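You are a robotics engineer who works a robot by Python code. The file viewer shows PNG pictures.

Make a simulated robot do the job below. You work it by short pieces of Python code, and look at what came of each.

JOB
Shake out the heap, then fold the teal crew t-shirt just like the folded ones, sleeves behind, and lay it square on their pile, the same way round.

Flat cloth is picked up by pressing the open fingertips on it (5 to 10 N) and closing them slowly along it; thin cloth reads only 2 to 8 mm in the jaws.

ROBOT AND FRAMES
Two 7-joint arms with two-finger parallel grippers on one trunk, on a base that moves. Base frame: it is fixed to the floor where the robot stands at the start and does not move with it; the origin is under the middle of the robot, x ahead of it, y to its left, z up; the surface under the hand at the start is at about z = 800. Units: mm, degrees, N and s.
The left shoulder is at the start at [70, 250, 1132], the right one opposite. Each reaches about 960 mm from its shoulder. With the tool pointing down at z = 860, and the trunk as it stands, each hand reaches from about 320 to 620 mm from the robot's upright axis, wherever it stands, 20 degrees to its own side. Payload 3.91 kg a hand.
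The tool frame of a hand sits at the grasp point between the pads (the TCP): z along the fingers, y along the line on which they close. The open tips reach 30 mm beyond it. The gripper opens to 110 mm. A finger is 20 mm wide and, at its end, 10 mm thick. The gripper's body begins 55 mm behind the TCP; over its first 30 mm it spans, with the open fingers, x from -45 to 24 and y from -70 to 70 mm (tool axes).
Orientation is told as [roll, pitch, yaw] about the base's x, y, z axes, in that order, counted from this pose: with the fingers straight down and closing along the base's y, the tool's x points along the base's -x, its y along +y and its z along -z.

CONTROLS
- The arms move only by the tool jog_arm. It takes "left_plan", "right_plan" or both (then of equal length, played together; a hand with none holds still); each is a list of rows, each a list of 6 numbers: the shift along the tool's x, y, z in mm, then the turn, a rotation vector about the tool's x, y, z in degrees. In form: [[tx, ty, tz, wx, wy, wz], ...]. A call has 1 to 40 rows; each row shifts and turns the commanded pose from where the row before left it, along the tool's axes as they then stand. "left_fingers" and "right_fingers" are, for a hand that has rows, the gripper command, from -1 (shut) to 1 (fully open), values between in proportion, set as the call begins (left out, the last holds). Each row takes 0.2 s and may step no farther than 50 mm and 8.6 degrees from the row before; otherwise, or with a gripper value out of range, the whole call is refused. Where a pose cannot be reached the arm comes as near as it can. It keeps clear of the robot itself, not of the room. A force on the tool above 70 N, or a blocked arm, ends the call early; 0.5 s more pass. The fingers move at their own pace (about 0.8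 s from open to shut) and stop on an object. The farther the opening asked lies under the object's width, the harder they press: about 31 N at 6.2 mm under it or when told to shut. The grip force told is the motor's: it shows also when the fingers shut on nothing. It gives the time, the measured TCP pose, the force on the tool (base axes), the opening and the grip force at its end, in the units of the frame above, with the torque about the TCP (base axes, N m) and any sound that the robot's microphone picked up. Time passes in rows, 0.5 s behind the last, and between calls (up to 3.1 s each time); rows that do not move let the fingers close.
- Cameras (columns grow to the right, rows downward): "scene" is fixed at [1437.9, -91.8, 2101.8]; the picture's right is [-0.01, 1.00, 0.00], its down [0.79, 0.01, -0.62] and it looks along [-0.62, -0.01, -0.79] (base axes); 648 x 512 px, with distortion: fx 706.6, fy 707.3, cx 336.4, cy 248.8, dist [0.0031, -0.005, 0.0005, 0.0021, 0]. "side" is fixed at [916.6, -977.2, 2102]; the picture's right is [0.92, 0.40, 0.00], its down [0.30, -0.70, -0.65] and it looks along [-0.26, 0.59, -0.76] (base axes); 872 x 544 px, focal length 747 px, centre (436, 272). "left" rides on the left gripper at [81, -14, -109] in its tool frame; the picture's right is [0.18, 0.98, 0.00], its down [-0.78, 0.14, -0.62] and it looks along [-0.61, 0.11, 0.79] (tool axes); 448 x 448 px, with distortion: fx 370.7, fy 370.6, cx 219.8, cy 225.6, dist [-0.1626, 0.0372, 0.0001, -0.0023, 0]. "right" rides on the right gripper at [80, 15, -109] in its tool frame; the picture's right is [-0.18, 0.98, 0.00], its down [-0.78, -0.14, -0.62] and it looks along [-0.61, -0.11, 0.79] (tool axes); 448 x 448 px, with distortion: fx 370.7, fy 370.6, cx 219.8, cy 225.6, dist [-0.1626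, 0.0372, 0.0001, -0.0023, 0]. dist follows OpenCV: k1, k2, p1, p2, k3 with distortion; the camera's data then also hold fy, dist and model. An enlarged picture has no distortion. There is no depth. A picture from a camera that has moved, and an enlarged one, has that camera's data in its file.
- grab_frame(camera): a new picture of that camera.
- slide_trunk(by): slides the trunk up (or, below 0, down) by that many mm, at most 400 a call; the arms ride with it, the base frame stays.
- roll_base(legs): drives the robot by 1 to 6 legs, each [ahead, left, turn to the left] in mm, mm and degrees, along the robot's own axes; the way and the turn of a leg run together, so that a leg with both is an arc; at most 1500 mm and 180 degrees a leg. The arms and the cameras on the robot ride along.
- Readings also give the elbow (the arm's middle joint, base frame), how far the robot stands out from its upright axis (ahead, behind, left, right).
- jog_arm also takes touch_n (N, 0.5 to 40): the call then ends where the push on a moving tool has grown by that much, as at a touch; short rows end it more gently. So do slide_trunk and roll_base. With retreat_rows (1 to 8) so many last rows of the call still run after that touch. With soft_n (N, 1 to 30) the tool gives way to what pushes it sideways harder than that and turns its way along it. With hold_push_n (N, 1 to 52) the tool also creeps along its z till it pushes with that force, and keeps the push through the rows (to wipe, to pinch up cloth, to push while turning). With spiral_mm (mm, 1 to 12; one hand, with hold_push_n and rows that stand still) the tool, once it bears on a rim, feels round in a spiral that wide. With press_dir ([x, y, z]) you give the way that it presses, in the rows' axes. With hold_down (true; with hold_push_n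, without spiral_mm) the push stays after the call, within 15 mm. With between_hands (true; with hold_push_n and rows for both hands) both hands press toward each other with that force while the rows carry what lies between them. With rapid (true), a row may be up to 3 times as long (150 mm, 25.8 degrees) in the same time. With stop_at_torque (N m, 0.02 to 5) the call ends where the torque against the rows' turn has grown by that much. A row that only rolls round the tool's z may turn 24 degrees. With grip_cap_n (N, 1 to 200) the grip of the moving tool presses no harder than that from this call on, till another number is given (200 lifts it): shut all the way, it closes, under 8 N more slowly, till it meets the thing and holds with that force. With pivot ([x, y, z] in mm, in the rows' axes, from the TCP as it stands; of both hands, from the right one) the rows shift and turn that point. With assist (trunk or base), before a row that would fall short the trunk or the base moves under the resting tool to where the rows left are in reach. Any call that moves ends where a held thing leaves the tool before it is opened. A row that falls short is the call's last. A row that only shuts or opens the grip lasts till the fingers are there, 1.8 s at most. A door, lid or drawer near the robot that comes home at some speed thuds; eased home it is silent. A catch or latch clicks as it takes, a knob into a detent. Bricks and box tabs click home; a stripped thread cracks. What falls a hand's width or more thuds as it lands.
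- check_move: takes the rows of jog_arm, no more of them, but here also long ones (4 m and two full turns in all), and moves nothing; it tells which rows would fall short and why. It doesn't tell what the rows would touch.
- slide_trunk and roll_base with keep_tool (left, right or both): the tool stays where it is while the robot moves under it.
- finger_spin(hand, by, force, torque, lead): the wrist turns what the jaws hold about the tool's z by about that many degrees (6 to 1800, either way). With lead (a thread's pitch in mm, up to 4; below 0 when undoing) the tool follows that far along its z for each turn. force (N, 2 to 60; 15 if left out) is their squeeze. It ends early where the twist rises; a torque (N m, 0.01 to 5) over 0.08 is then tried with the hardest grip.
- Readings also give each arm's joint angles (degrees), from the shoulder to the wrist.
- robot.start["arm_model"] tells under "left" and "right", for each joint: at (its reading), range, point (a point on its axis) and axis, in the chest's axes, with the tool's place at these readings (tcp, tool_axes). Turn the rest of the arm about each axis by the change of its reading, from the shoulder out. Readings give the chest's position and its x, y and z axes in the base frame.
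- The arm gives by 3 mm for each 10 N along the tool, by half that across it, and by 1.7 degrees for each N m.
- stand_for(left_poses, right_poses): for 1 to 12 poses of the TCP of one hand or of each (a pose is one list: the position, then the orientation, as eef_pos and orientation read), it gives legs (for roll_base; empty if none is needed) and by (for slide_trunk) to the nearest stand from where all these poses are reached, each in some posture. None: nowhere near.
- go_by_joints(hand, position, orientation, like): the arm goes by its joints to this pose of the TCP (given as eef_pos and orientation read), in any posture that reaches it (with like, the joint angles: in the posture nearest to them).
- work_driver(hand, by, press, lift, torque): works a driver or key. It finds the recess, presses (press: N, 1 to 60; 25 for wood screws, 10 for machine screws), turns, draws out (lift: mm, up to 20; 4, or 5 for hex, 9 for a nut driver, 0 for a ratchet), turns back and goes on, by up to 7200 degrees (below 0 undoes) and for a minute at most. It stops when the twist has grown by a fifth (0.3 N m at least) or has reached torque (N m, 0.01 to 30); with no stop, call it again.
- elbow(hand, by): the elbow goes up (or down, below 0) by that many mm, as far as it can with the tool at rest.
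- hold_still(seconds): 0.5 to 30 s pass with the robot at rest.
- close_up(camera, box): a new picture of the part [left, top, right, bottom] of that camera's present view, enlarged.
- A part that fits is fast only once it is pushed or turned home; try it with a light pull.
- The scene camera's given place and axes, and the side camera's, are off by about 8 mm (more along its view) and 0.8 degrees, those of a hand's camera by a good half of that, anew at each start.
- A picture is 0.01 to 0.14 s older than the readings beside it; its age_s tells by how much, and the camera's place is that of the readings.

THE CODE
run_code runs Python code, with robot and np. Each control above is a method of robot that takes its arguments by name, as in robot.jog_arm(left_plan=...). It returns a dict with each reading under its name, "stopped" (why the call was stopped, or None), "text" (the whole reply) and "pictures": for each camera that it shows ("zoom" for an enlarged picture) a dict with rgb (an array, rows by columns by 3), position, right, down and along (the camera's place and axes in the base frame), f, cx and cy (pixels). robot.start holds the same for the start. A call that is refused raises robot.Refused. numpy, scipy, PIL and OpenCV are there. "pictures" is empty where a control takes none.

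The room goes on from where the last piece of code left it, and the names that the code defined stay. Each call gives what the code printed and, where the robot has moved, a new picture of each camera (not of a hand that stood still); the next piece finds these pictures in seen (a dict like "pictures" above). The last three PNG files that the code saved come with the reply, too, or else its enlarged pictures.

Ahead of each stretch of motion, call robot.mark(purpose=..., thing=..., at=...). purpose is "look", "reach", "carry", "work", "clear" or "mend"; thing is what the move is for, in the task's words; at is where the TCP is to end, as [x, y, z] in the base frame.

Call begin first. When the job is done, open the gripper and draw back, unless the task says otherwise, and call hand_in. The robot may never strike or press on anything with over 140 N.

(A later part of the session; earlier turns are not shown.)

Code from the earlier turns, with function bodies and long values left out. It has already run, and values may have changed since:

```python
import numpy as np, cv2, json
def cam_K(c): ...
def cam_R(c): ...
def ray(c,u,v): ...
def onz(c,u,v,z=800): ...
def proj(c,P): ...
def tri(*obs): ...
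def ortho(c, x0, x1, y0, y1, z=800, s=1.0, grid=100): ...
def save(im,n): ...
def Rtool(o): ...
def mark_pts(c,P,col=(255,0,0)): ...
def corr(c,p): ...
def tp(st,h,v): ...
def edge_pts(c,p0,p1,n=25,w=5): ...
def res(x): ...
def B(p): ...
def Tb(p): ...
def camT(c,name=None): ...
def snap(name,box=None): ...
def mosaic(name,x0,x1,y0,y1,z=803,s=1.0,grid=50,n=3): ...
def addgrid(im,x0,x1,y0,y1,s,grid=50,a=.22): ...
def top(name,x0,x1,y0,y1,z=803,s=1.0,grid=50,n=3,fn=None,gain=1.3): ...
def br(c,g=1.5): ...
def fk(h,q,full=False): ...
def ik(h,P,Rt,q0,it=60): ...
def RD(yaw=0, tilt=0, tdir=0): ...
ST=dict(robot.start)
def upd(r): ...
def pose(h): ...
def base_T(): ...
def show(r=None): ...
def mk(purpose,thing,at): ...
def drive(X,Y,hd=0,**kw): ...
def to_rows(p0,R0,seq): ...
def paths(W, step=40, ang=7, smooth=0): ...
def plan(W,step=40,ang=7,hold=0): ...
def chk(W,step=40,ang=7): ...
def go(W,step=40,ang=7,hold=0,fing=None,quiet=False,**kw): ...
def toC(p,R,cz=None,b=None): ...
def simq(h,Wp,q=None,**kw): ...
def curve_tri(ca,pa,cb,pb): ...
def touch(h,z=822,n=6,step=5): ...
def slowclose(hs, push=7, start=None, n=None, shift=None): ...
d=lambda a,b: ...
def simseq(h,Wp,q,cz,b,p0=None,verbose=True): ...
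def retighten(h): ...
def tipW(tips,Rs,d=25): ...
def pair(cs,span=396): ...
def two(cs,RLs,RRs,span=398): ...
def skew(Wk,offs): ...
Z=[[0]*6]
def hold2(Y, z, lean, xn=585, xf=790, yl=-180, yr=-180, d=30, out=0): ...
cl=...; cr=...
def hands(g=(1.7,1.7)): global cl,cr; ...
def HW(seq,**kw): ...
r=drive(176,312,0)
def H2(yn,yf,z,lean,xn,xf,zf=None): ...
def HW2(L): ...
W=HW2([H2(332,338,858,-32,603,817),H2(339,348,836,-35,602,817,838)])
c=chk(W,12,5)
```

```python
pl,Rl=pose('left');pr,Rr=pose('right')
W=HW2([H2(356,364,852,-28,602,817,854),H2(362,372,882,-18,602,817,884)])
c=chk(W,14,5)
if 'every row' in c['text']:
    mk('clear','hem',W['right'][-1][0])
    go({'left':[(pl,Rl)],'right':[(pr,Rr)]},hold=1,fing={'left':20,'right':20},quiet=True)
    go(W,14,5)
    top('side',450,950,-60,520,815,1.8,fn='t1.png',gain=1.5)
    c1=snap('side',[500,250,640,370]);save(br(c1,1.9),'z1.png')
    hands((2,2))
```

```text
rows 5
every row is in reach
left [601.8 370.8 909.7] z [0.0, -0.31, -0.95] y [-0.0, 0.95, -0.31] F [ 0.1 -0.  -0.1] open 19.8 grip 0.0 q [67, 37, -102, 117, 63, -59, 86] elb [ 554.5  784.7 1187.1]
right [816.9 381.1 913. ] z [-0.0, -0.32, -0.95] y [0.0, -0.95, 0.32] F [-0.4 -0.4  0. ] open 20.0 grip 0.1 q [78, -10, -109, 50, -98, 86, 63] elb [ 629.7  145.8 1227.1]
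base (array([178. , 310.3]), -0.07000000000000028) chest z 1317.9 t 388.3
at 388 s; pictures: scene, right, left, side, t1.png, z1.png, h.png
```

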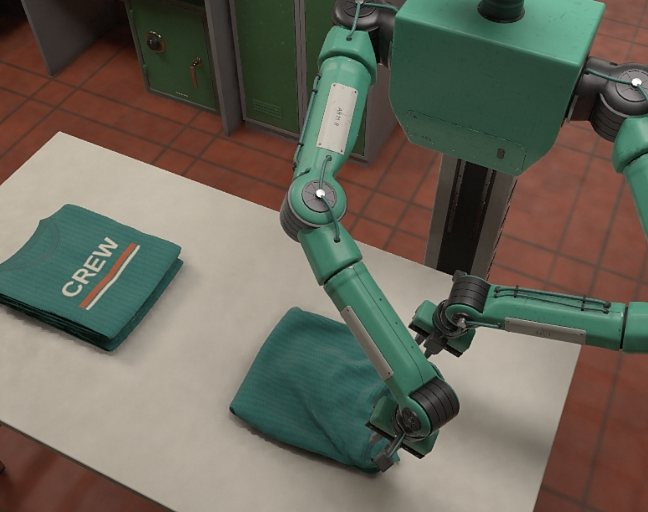

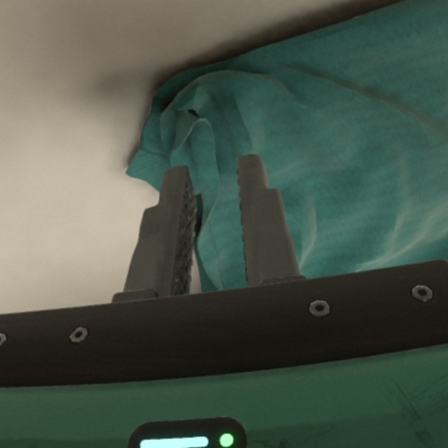

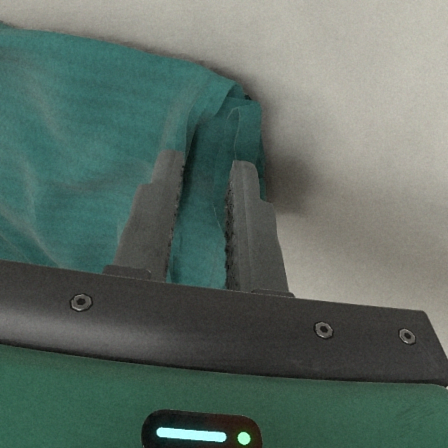

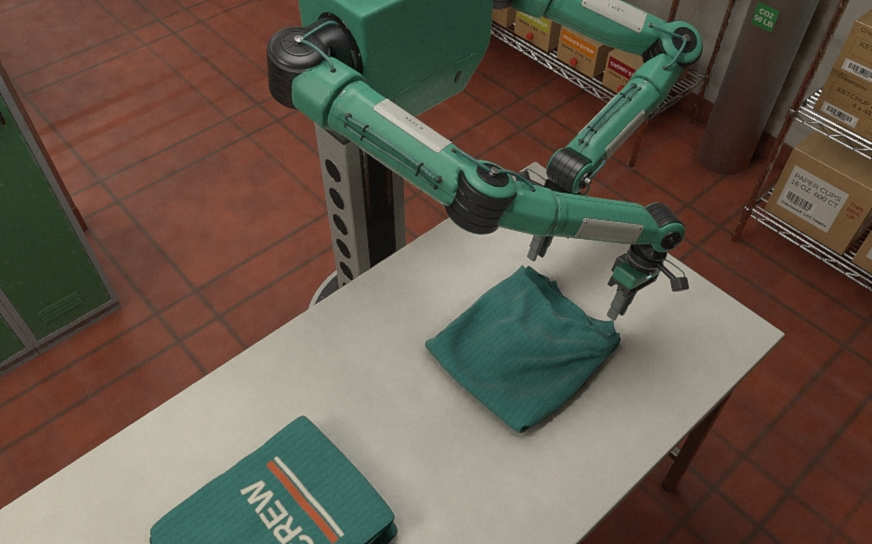

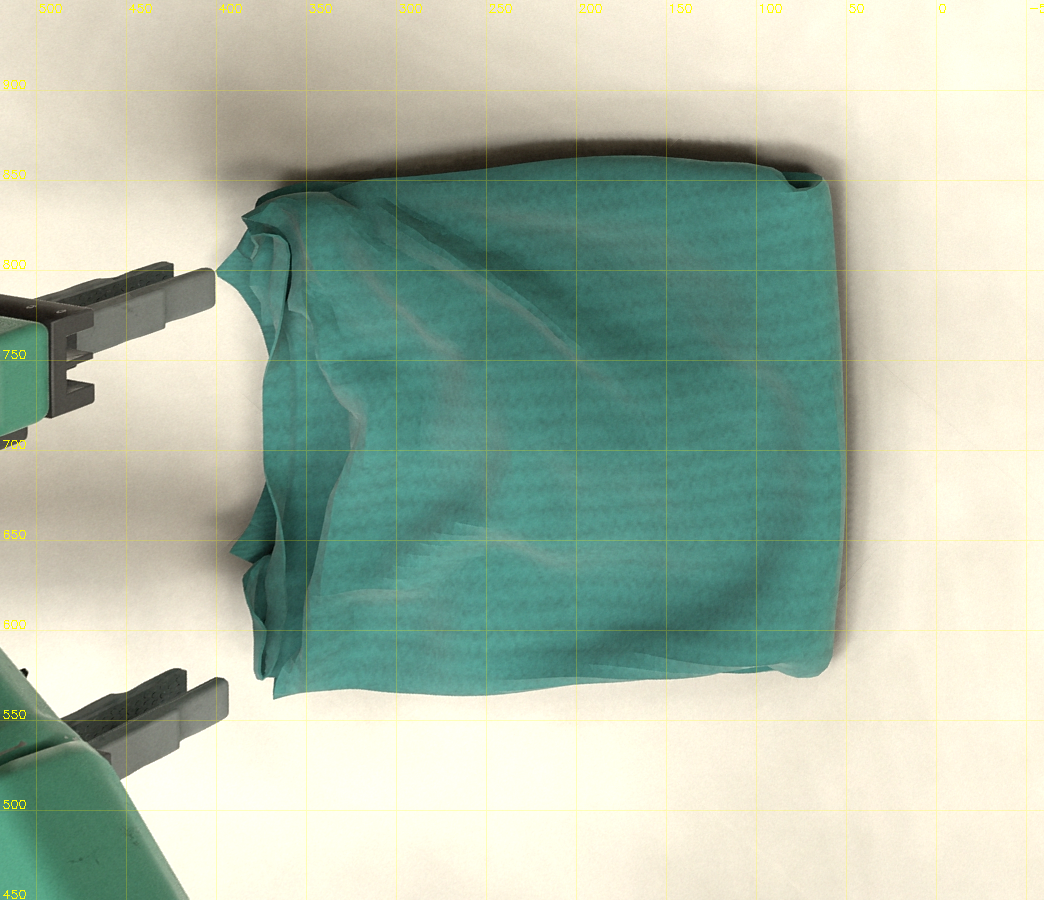

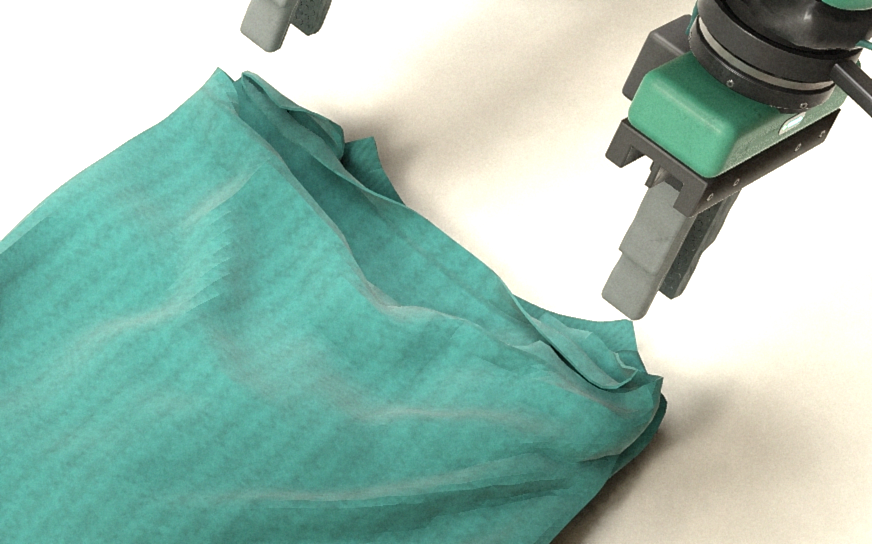

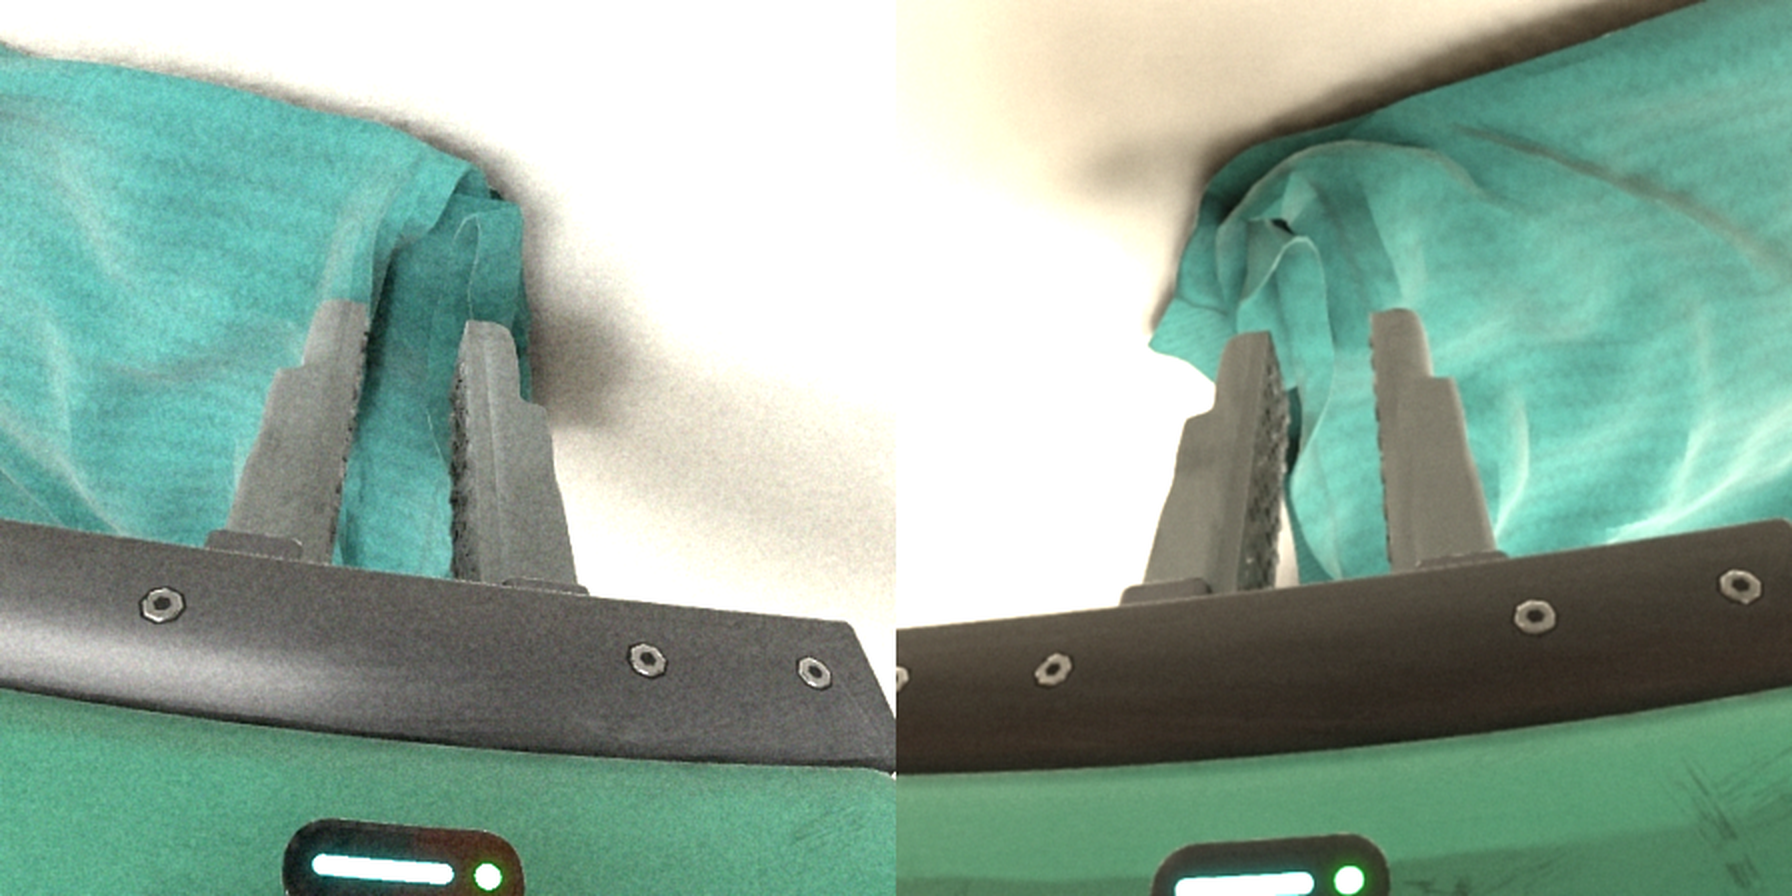

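```python
for n,uv in [('outer corner',(260,103)),('outer',(263,140)),('outer2',(265,185)),('inner hem',(238,110)),('top layer',(195,125)),('top corner',(235,82))]:
    print('L',n,onz(cl,*uv,803),onz(cl,*uv,815),onz(cl,*uv,827))
for n,uv in [('corner',(155,92)),('sh',(145,125)),('sh2',(138,150)),('neck',(127,173)),('top layer',(211,130)),('hem',(172,145))]:
    print('R',n,onz(cr,*uv,805),onz(cr,*uv,817),onz(cr,*uv,829))
print(tri((cl,235,82),(c1,219,69)),tri((cl,260,103),(c1,243,72)),tri((cr,127,173),(c1,633,320)),tri((cr,155,92),(c1,666,400)))
```

```text
L outer corner [592.8 359.8 803. ] [588.9 361.6 815. ] [585.  363.3 827. ]
L outer [614.9 367.2 803. ] [609.8 368.5 815. ] [604.7 369.9 827. ]
L outer2 [645.  376.2 803. ] [638.2 377.1 815. ] [631.4 378.  827. ]
L inner hem [600.9 347.6 803. ] [596.6 350.1 815. ] [592.2 352.6 827. ]
L top layer [618.7 322.  803. ] [613.4 325.9 815. ] [608.  329.8 827. ]
L top corner [584.8 342.3 803. ] [581.3 345.1 815. ] [577.9 347.8 827. ]
R corner [837.2 380.8 805. ] [840.5 382.  817. ] [843.9 383.2 829. ]
R sh [819.9 391.9 805. ] [824.2 392.4 817. ] [828.5 393.  829. ]
R sh2 [805.9 400.5 805. ] [811.  400.5 817. ] [816.1 400.6 829. ]
R neck [793.5 411.6 805. ] [799.2 411.  817. ] [805.  410.5 829. ]
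R top layer [804.3 353.  805. ] [809.4 355.7 817. ] [814.6 358.4 829. ]
R hem [802.3 379.4 805. ] [807.6 380.7 817. ] [812.9 381.9 829. ]
(array([575.2, 351.1, 838.6]), [0.9, 0.9]) (array([582.5, 363.7, 832.8]), [0.8, 0.8]) (array([793.8, 411.4, 802.1]), [1.6, 1.6]) (array([837.9, 381.2, 809.3]), [0.5, 0.5])
at 388 s; pictures: none, as the robot has not moved
```

```python
a=hold2(346,845,-20,xn=604,yl=0)[0];b=hold2(371,847,-18,xf=821)[1]
a2=hold2(346,822,-20,xn=604,yl=0)[0];b2=hold2(369,824,-18,xf=821)[1]
W=HW2([(a,b),(a2,b2)])
c=chk(W,[10,10],5)
if 'every row' in c['text']:
    mk('reach','collar end of the folded shirt',b2[0])
    go(W,[10,10],5,fing={'left':68,'right':74},quiet=True)
    r=upd(robot.jog_arm(left_plan=Z*5,right_plan=Z*5,hold_push_n=8));show(r)
    hands((2,2))
    c1=snap('side',[500,250,640,370]);save(br(c1,1.9),'z1.png')
```

```text
rows 7
every row is in reach
left [604.5 353.9 842.6] z [0.01, -0.33, -0.94] y [0.0, 0.94, -0.33] F [-0.4  3.9 10.9] open 68.3 grip 0.0 q [62, 33, -104, 109, 58, -53, 84] elb [ 552.2  760.9 1149. ]
right [822.9 376.1 844.5] z [0.01, -0.3, -0.95] y [-0.0, -0.95, 0.3] F [ 0.8 -1.   8.3] open 73.6 grip 0.1 q [71, -13, -111, 39, -100, 79, 58] elb [ 609.6  167.5 1184.3]
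base (array([178. , 310.3]), -0.07000000000000028) chest z 1319.0 t 392.1
at 392 s; pictures: scene, right, left, side, h.png, z1.png
```

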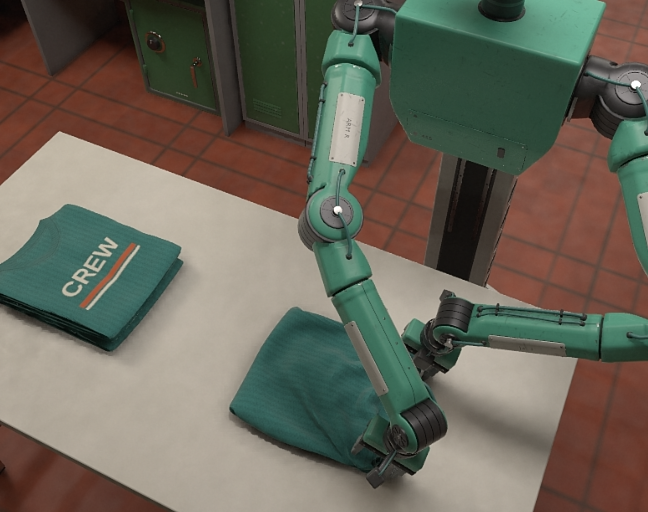

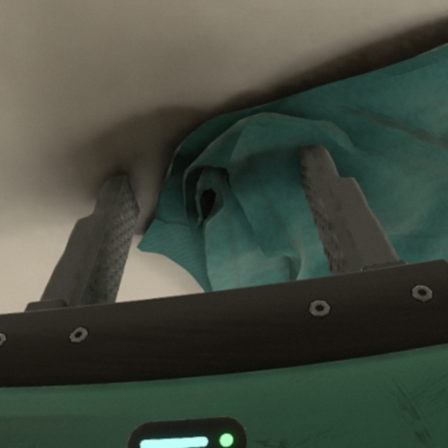

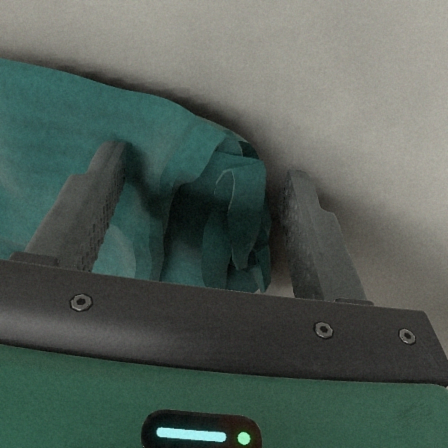

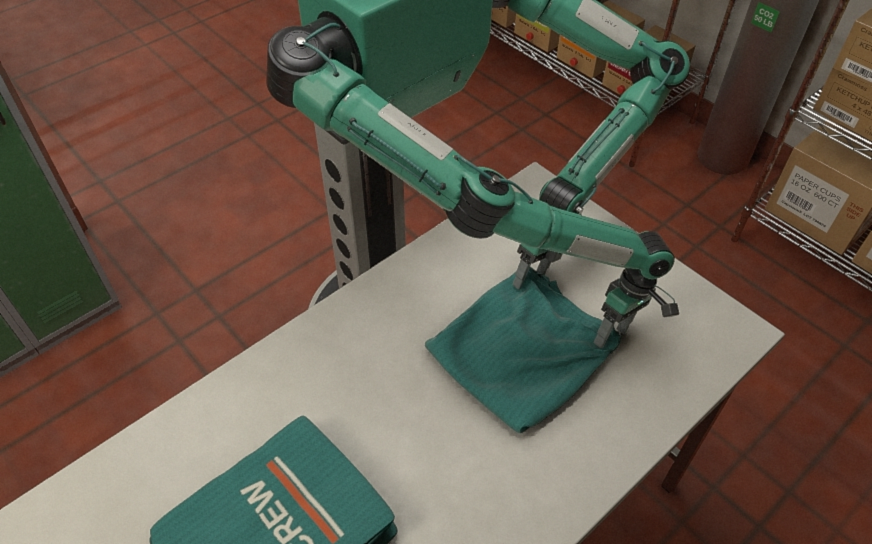

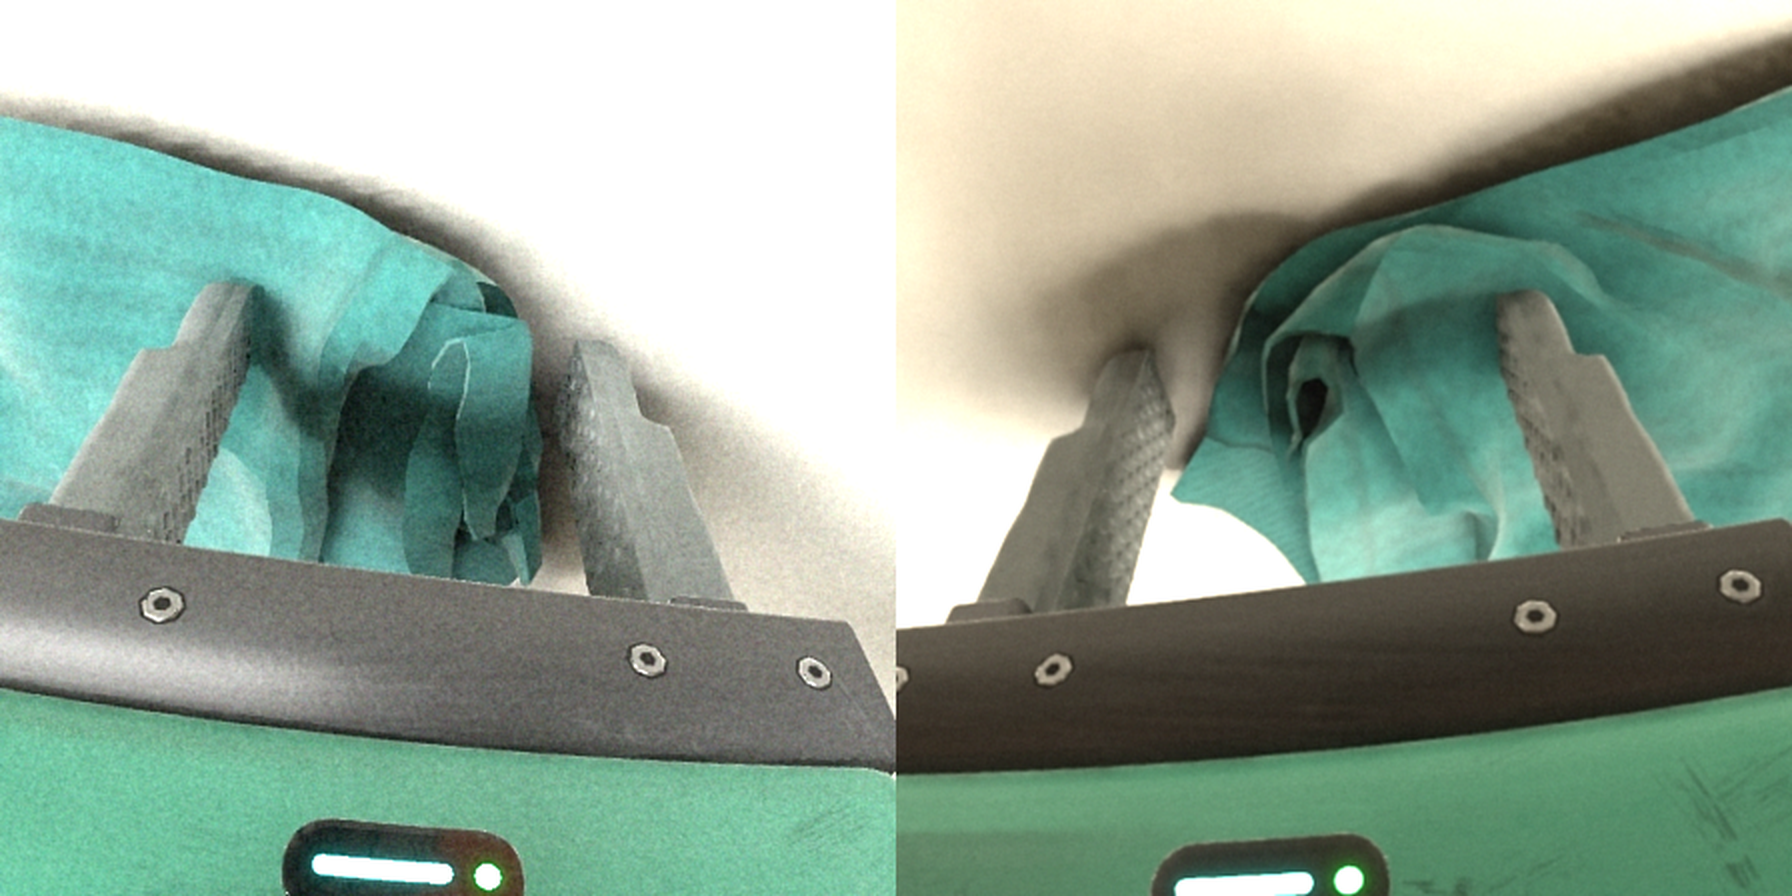

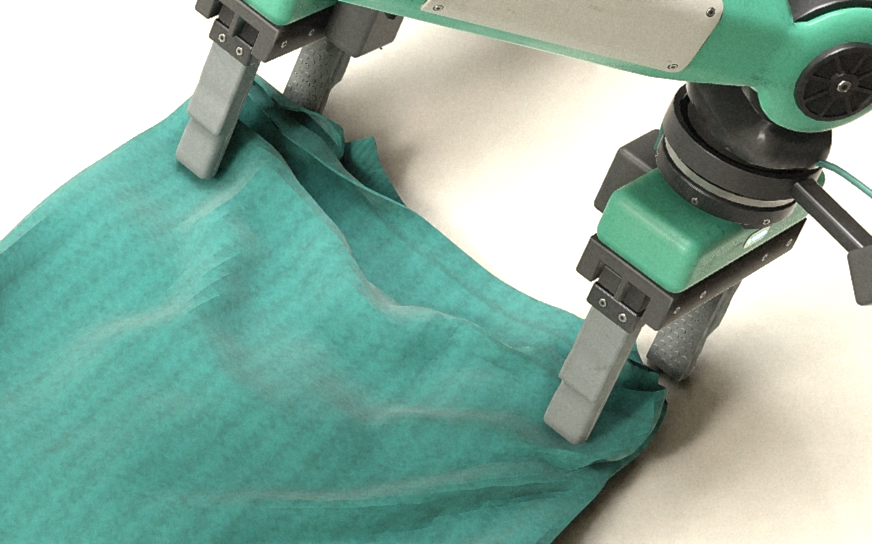

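```python
wl,wr=68,74
for nl,nr in [(56,60),(44,47),(33,35),(23,23)]:
    dl=(wl-nl)/2*np.tan(np.radians(20));dr=(wr-nr)/2*np.tan(np.radians(18))
    r=upd(robot.jog_arm(left_plan=[[0,0,float(dl),0,0,0]],right_plan=[[0,0,float(dr),0,0,0]],left_fingers=nl/55-1,right_fingers=nr/55-1))
    print(r['stopped'],[(pose(h)[0].round(1).tolist(),ST[h+'_opening'],ST[h+'_grip_force'],Tb(ST[h+'_contact_force']).round(1).tolist()) for h in ('left','right')])
    wl,wr=nl,nr
    if r['stopped'] or max(abs(ST[h+'_contact_force'][2]) for h in ('left','right'))>22: break
hands((2,2))
c1=snap('side',[500,250,640,370]);save(br(c1,1.9),'z1.png')
```

```text
None [([604.9, 355.0, 840.1], 54.5, 2.5, [-0.5, 8.7, 11.3]), ([822.2, 376.0, 842.1], 59.3, 0.1, [-1.4, 0.2, 8.9])]
stopped in row 1 (left hand): the held thing left the tool; the commanded pose is now the measured one [([605.1, 352.0, 838.3], 44.9, 0.0, [-0.7, 0.0, 2.2]), ([823.2, 374.8, 840.0], 46.0, 0.4, [-0.8, 0.2, 1.0])]
at 395 s; pictures: scene, right, left, side, h.png, z1.png
```

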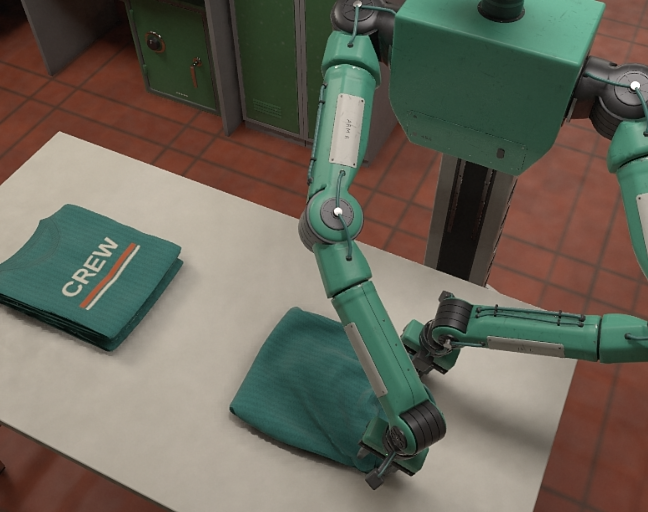

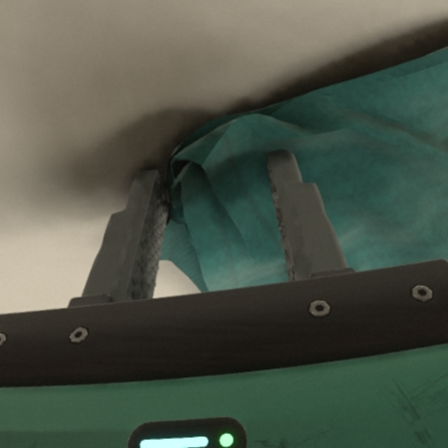

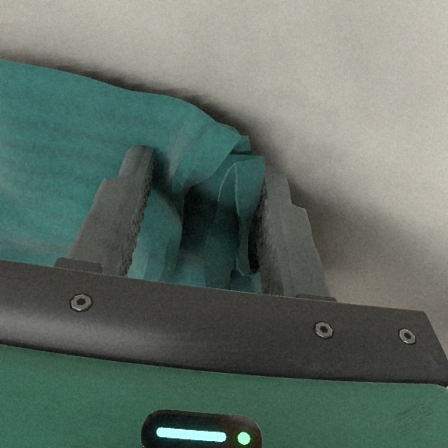

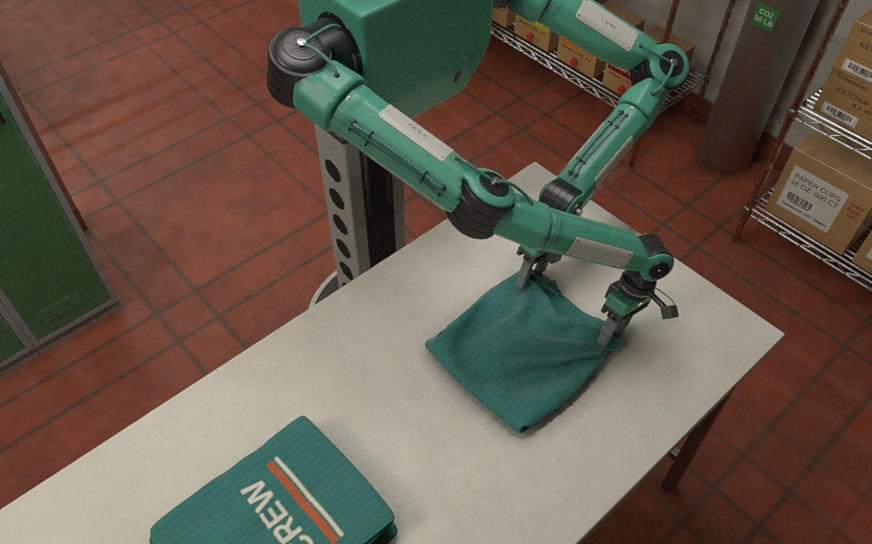

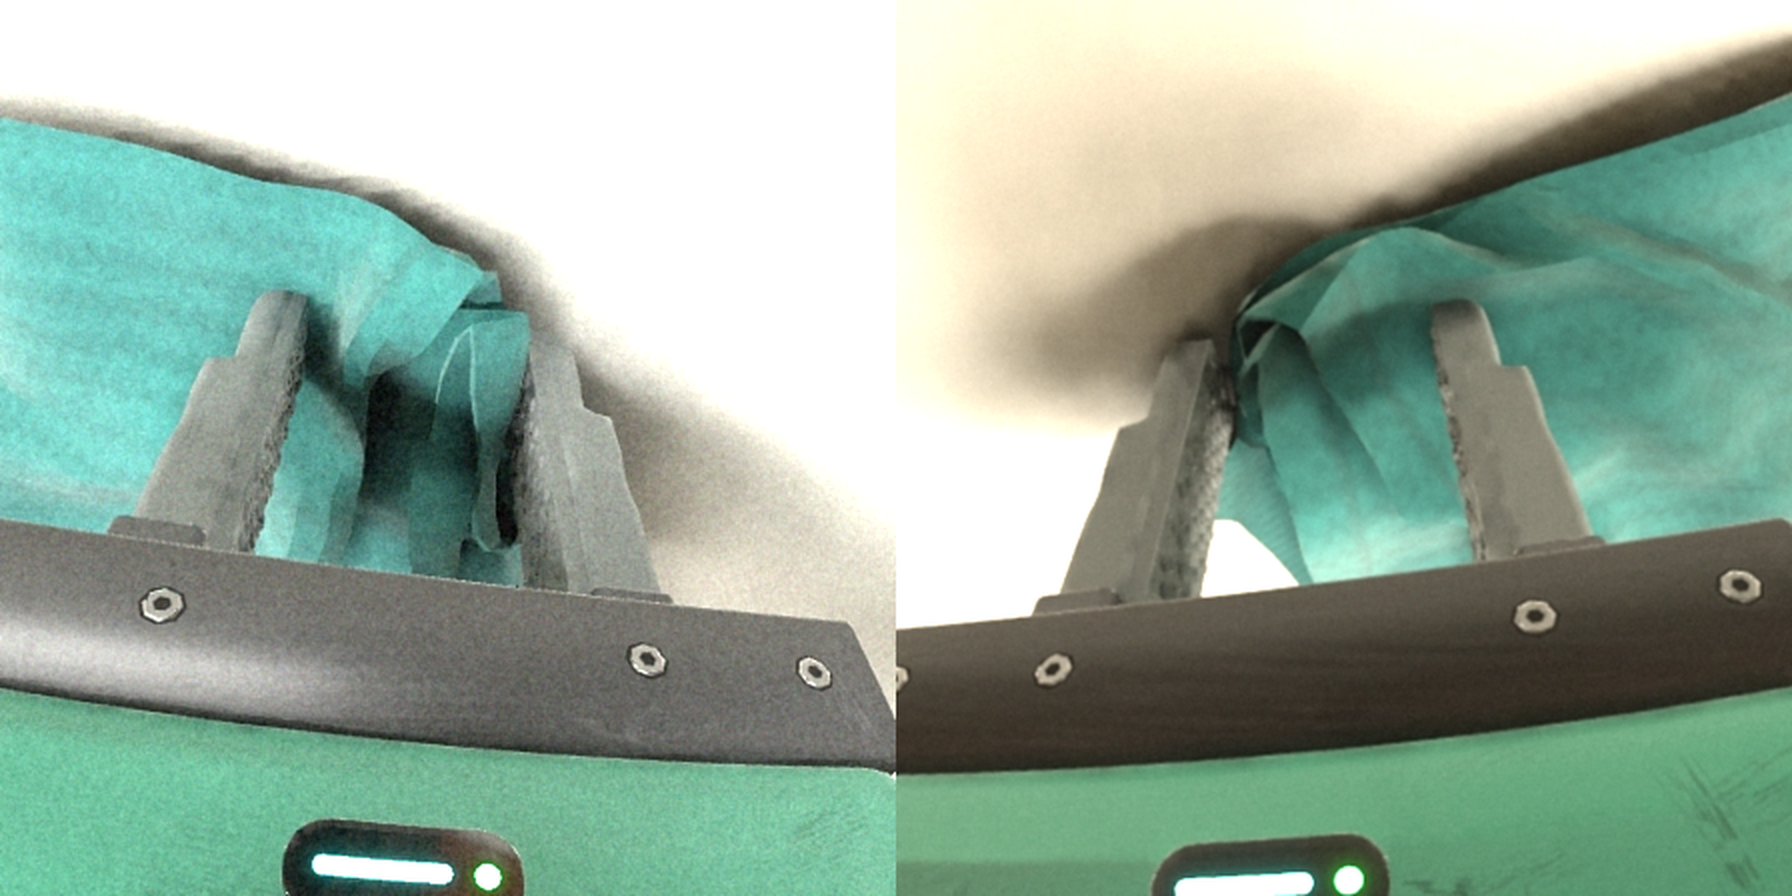

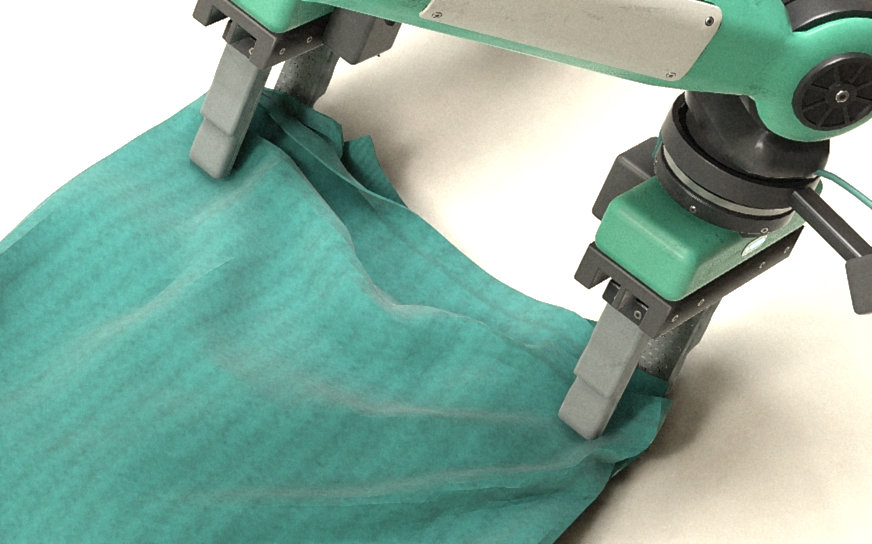

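```python
def st():
    print([(pose(h)[0].round(1).tolist(),ST[h+'_opening'],ST[h+'_grip_force'],Tb(ST[h+'_contact_force']).round(1).tolist()) for h in ('left','right')])
def row(h,dv):
    R=pose(h)[1];return [float(x) for x in R.T@np.array(dv,float)]+[0.,0.,0.]
r=upd(robot.jog_arm(left_plan=[row('left',(0,-1,-1.6))],right_plan=[row('right',(0,-1,-1.9))]));st()
wl,wr=45,46
for nl,nr in [(34,35),(23,23)]:
    dl=(wl-nl)/2*np.sin(np.radians(20));dr=(wr-nr)/2*np.sin(np.radians(18))
    r=upd(robot.jog_arm(left_plan=[row('left',(0,-3,-dl))],right_plan=[row('right',(0,-3,-dr))],left_fingers=nl/55-1,right_fingers=nr/55-1))
    print(r['stopped']);st()
    wl,wr=nl,nr
    if r['stopped'] or max(abs(ST[h+'_contact_force'][2]) for h in ('left','right'))>22: break
hands((2.2,2.2))
c1=snap('side',[500,250,640,370]);save(br(c1,1.9),'z1.png')
```

```text
[([605.3, 353.0, 838.2], 41.9, 0.1, [0.0, 0.7, 4.0]), ([823.1, 375.0, 840.0], 45.8, 0.1, [0.5, -0.1, 4.1])]
None
[([605.3, 350.8, 836.4], 32.4, 1.7, [-0.7, 4.7, 7.5]), ([822.6, 373.5, 838.1], 33.4, 0.7, [0.9, 2.9, 6.1])]
None
[([605.0, 347.8, 835.0], 23.2, 2.9, [-0.9, 5.8, 7.9]), ([822.1, 369.7, 836.6], 21.6, 2.4, [-0.4, 1.9, 5.5])]
at 397 s; pictures: scene, right, left, side, h.png, z1.png
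```

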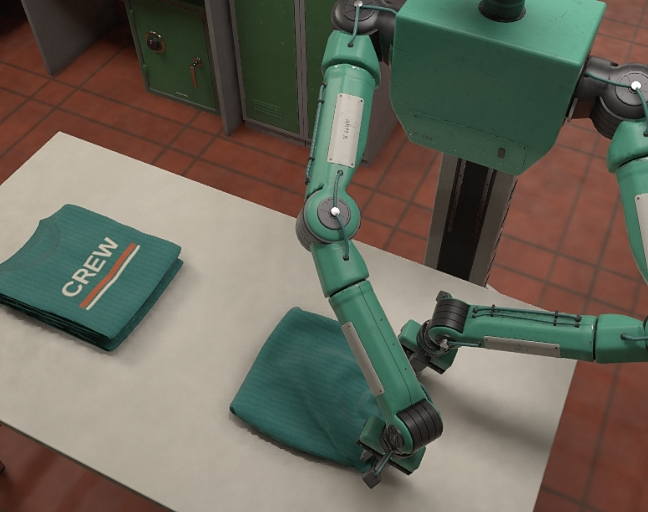

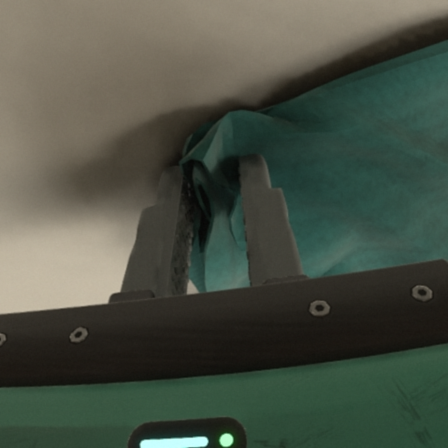

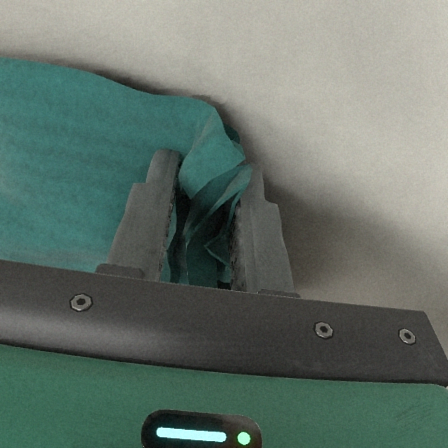

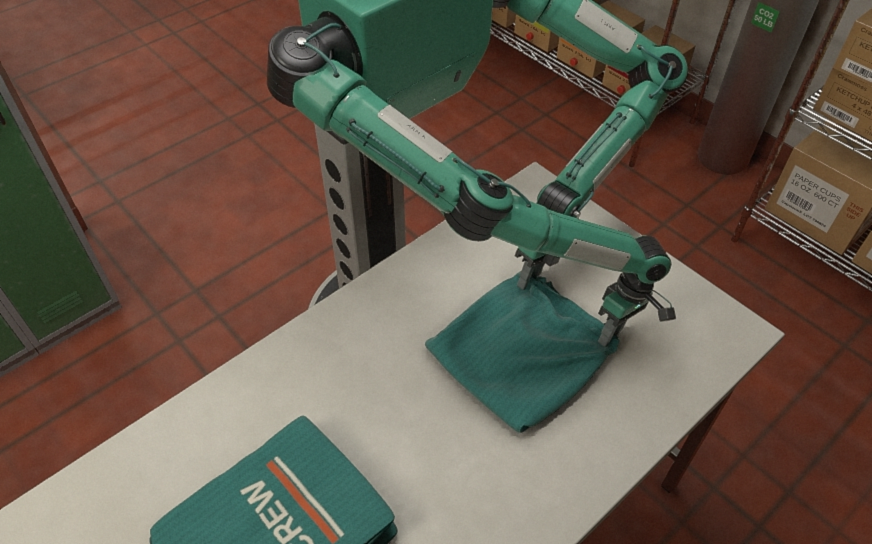

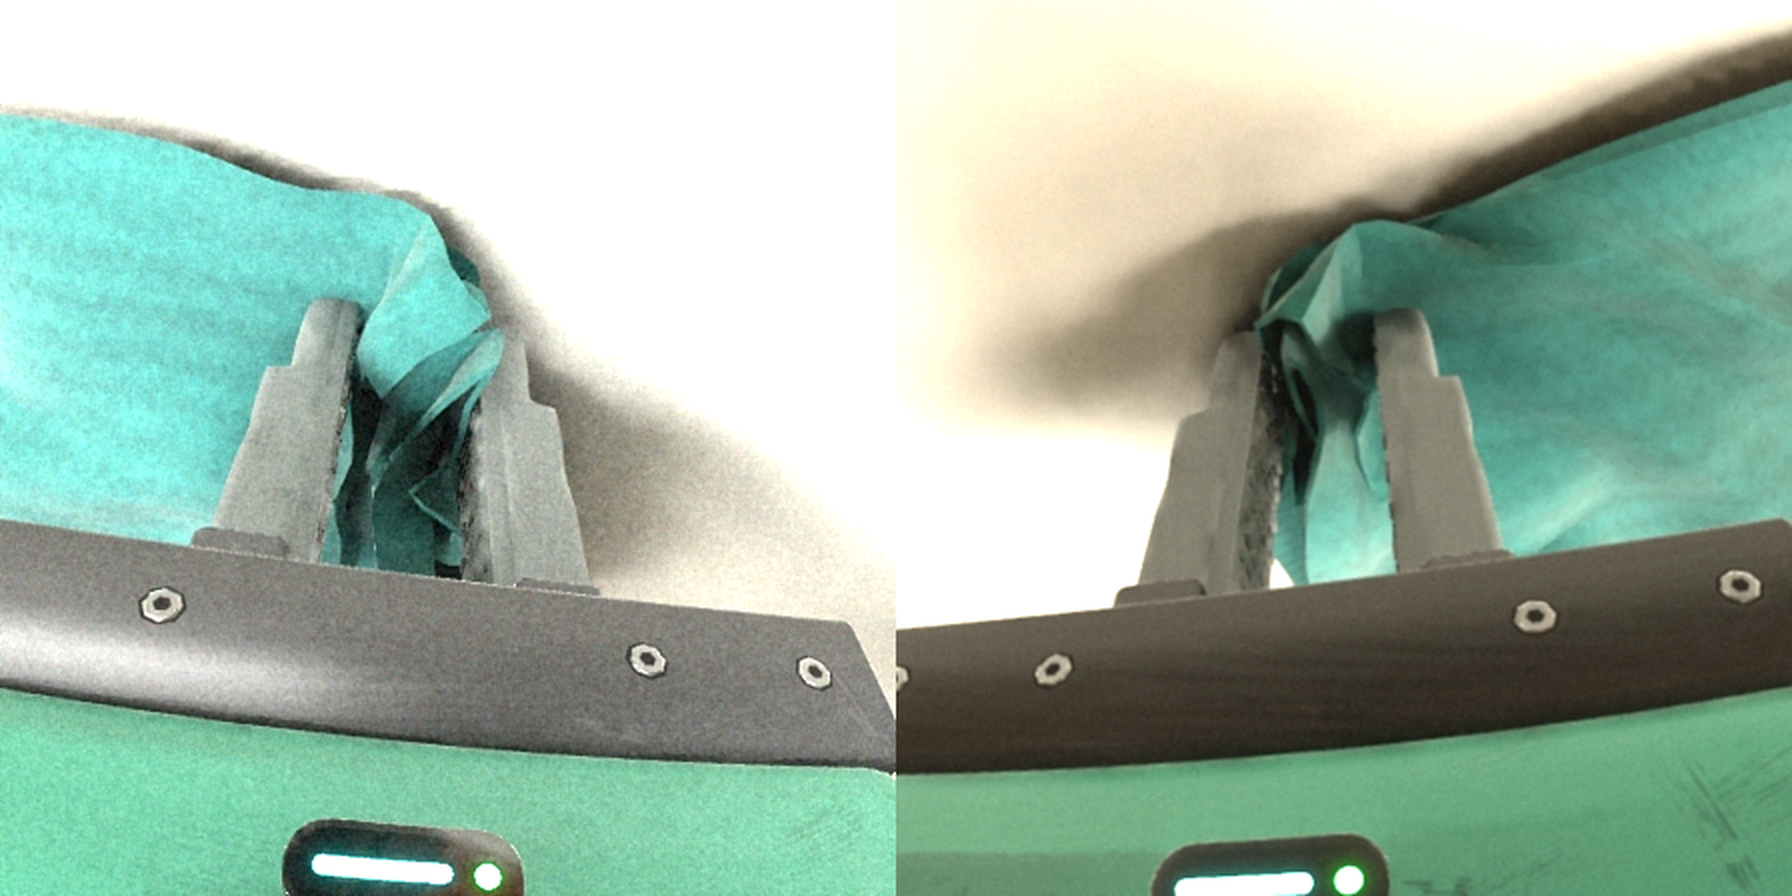

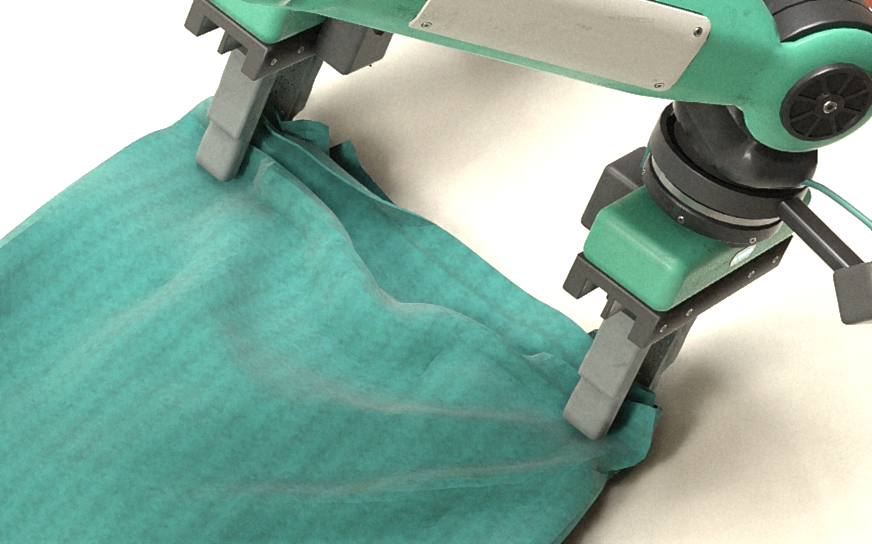

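```python
r=upd(robot.jog_arm(left_plan=[row('left',(0,-2,-1.5))]+Z*2,right_plan=[row('right',(0,-2,-1.5))]+Z*2,left_fingers=-1,right_fingers=-1))
print(r['stopped']);st()
W=HW2([H2(334,356,830,-18,605,821,832),H2(322,342,875,-14,605,821,875)])
c=chk(W,[12,18],5)
mk('carry','folded shirt onto the pile',(812,-555,900))
go(W,[12,18],5)
hands((2.2,2.2))
c1=snap('side',[480,230,660,400]);save(br(c1,1.9),'z1.png')
c2=snap('scene',[280,330,450,500]);save(br(c2,1.9),'z2.png')
```

```text
None
[([605.5, 342.8, 835.4], 8.7, 30.6, [0.9, -0.1, 11.4]), ([823.9, 366.1, 838.3], 8.1, 29.3, [-0.2, -1.9, 13.9])]
rows 5
every row is in reach
left [604.8 329.2 899.7] z [0.0, -0.23, -0.97] y [-0.01, 0.97, -0.23] F [ 0.5 -0.4 -0.3] open 6.9 grip 27.1 q [67, 28, -102, 113, 62, -64, 90] elb [ 581.4  731.4 1173.8]
right [820.1 348.1 898.2] z [-0.01, -0.23, -0.97] y [0.01, -0.97, 0.23] F [-0.5 -0.2  0. ] open 6.4 grip 24.0 q [77, -3, -108, 56, -98, 80, 63] elb [ 635.9   99.2 1223. ]
base (array([177.9, 310.3]), -0.07000000000000028) chest z 1319.2 t 400.3
at 400 s; pictures: scene, right, left, side, h.png, z1.png, z2.png
```

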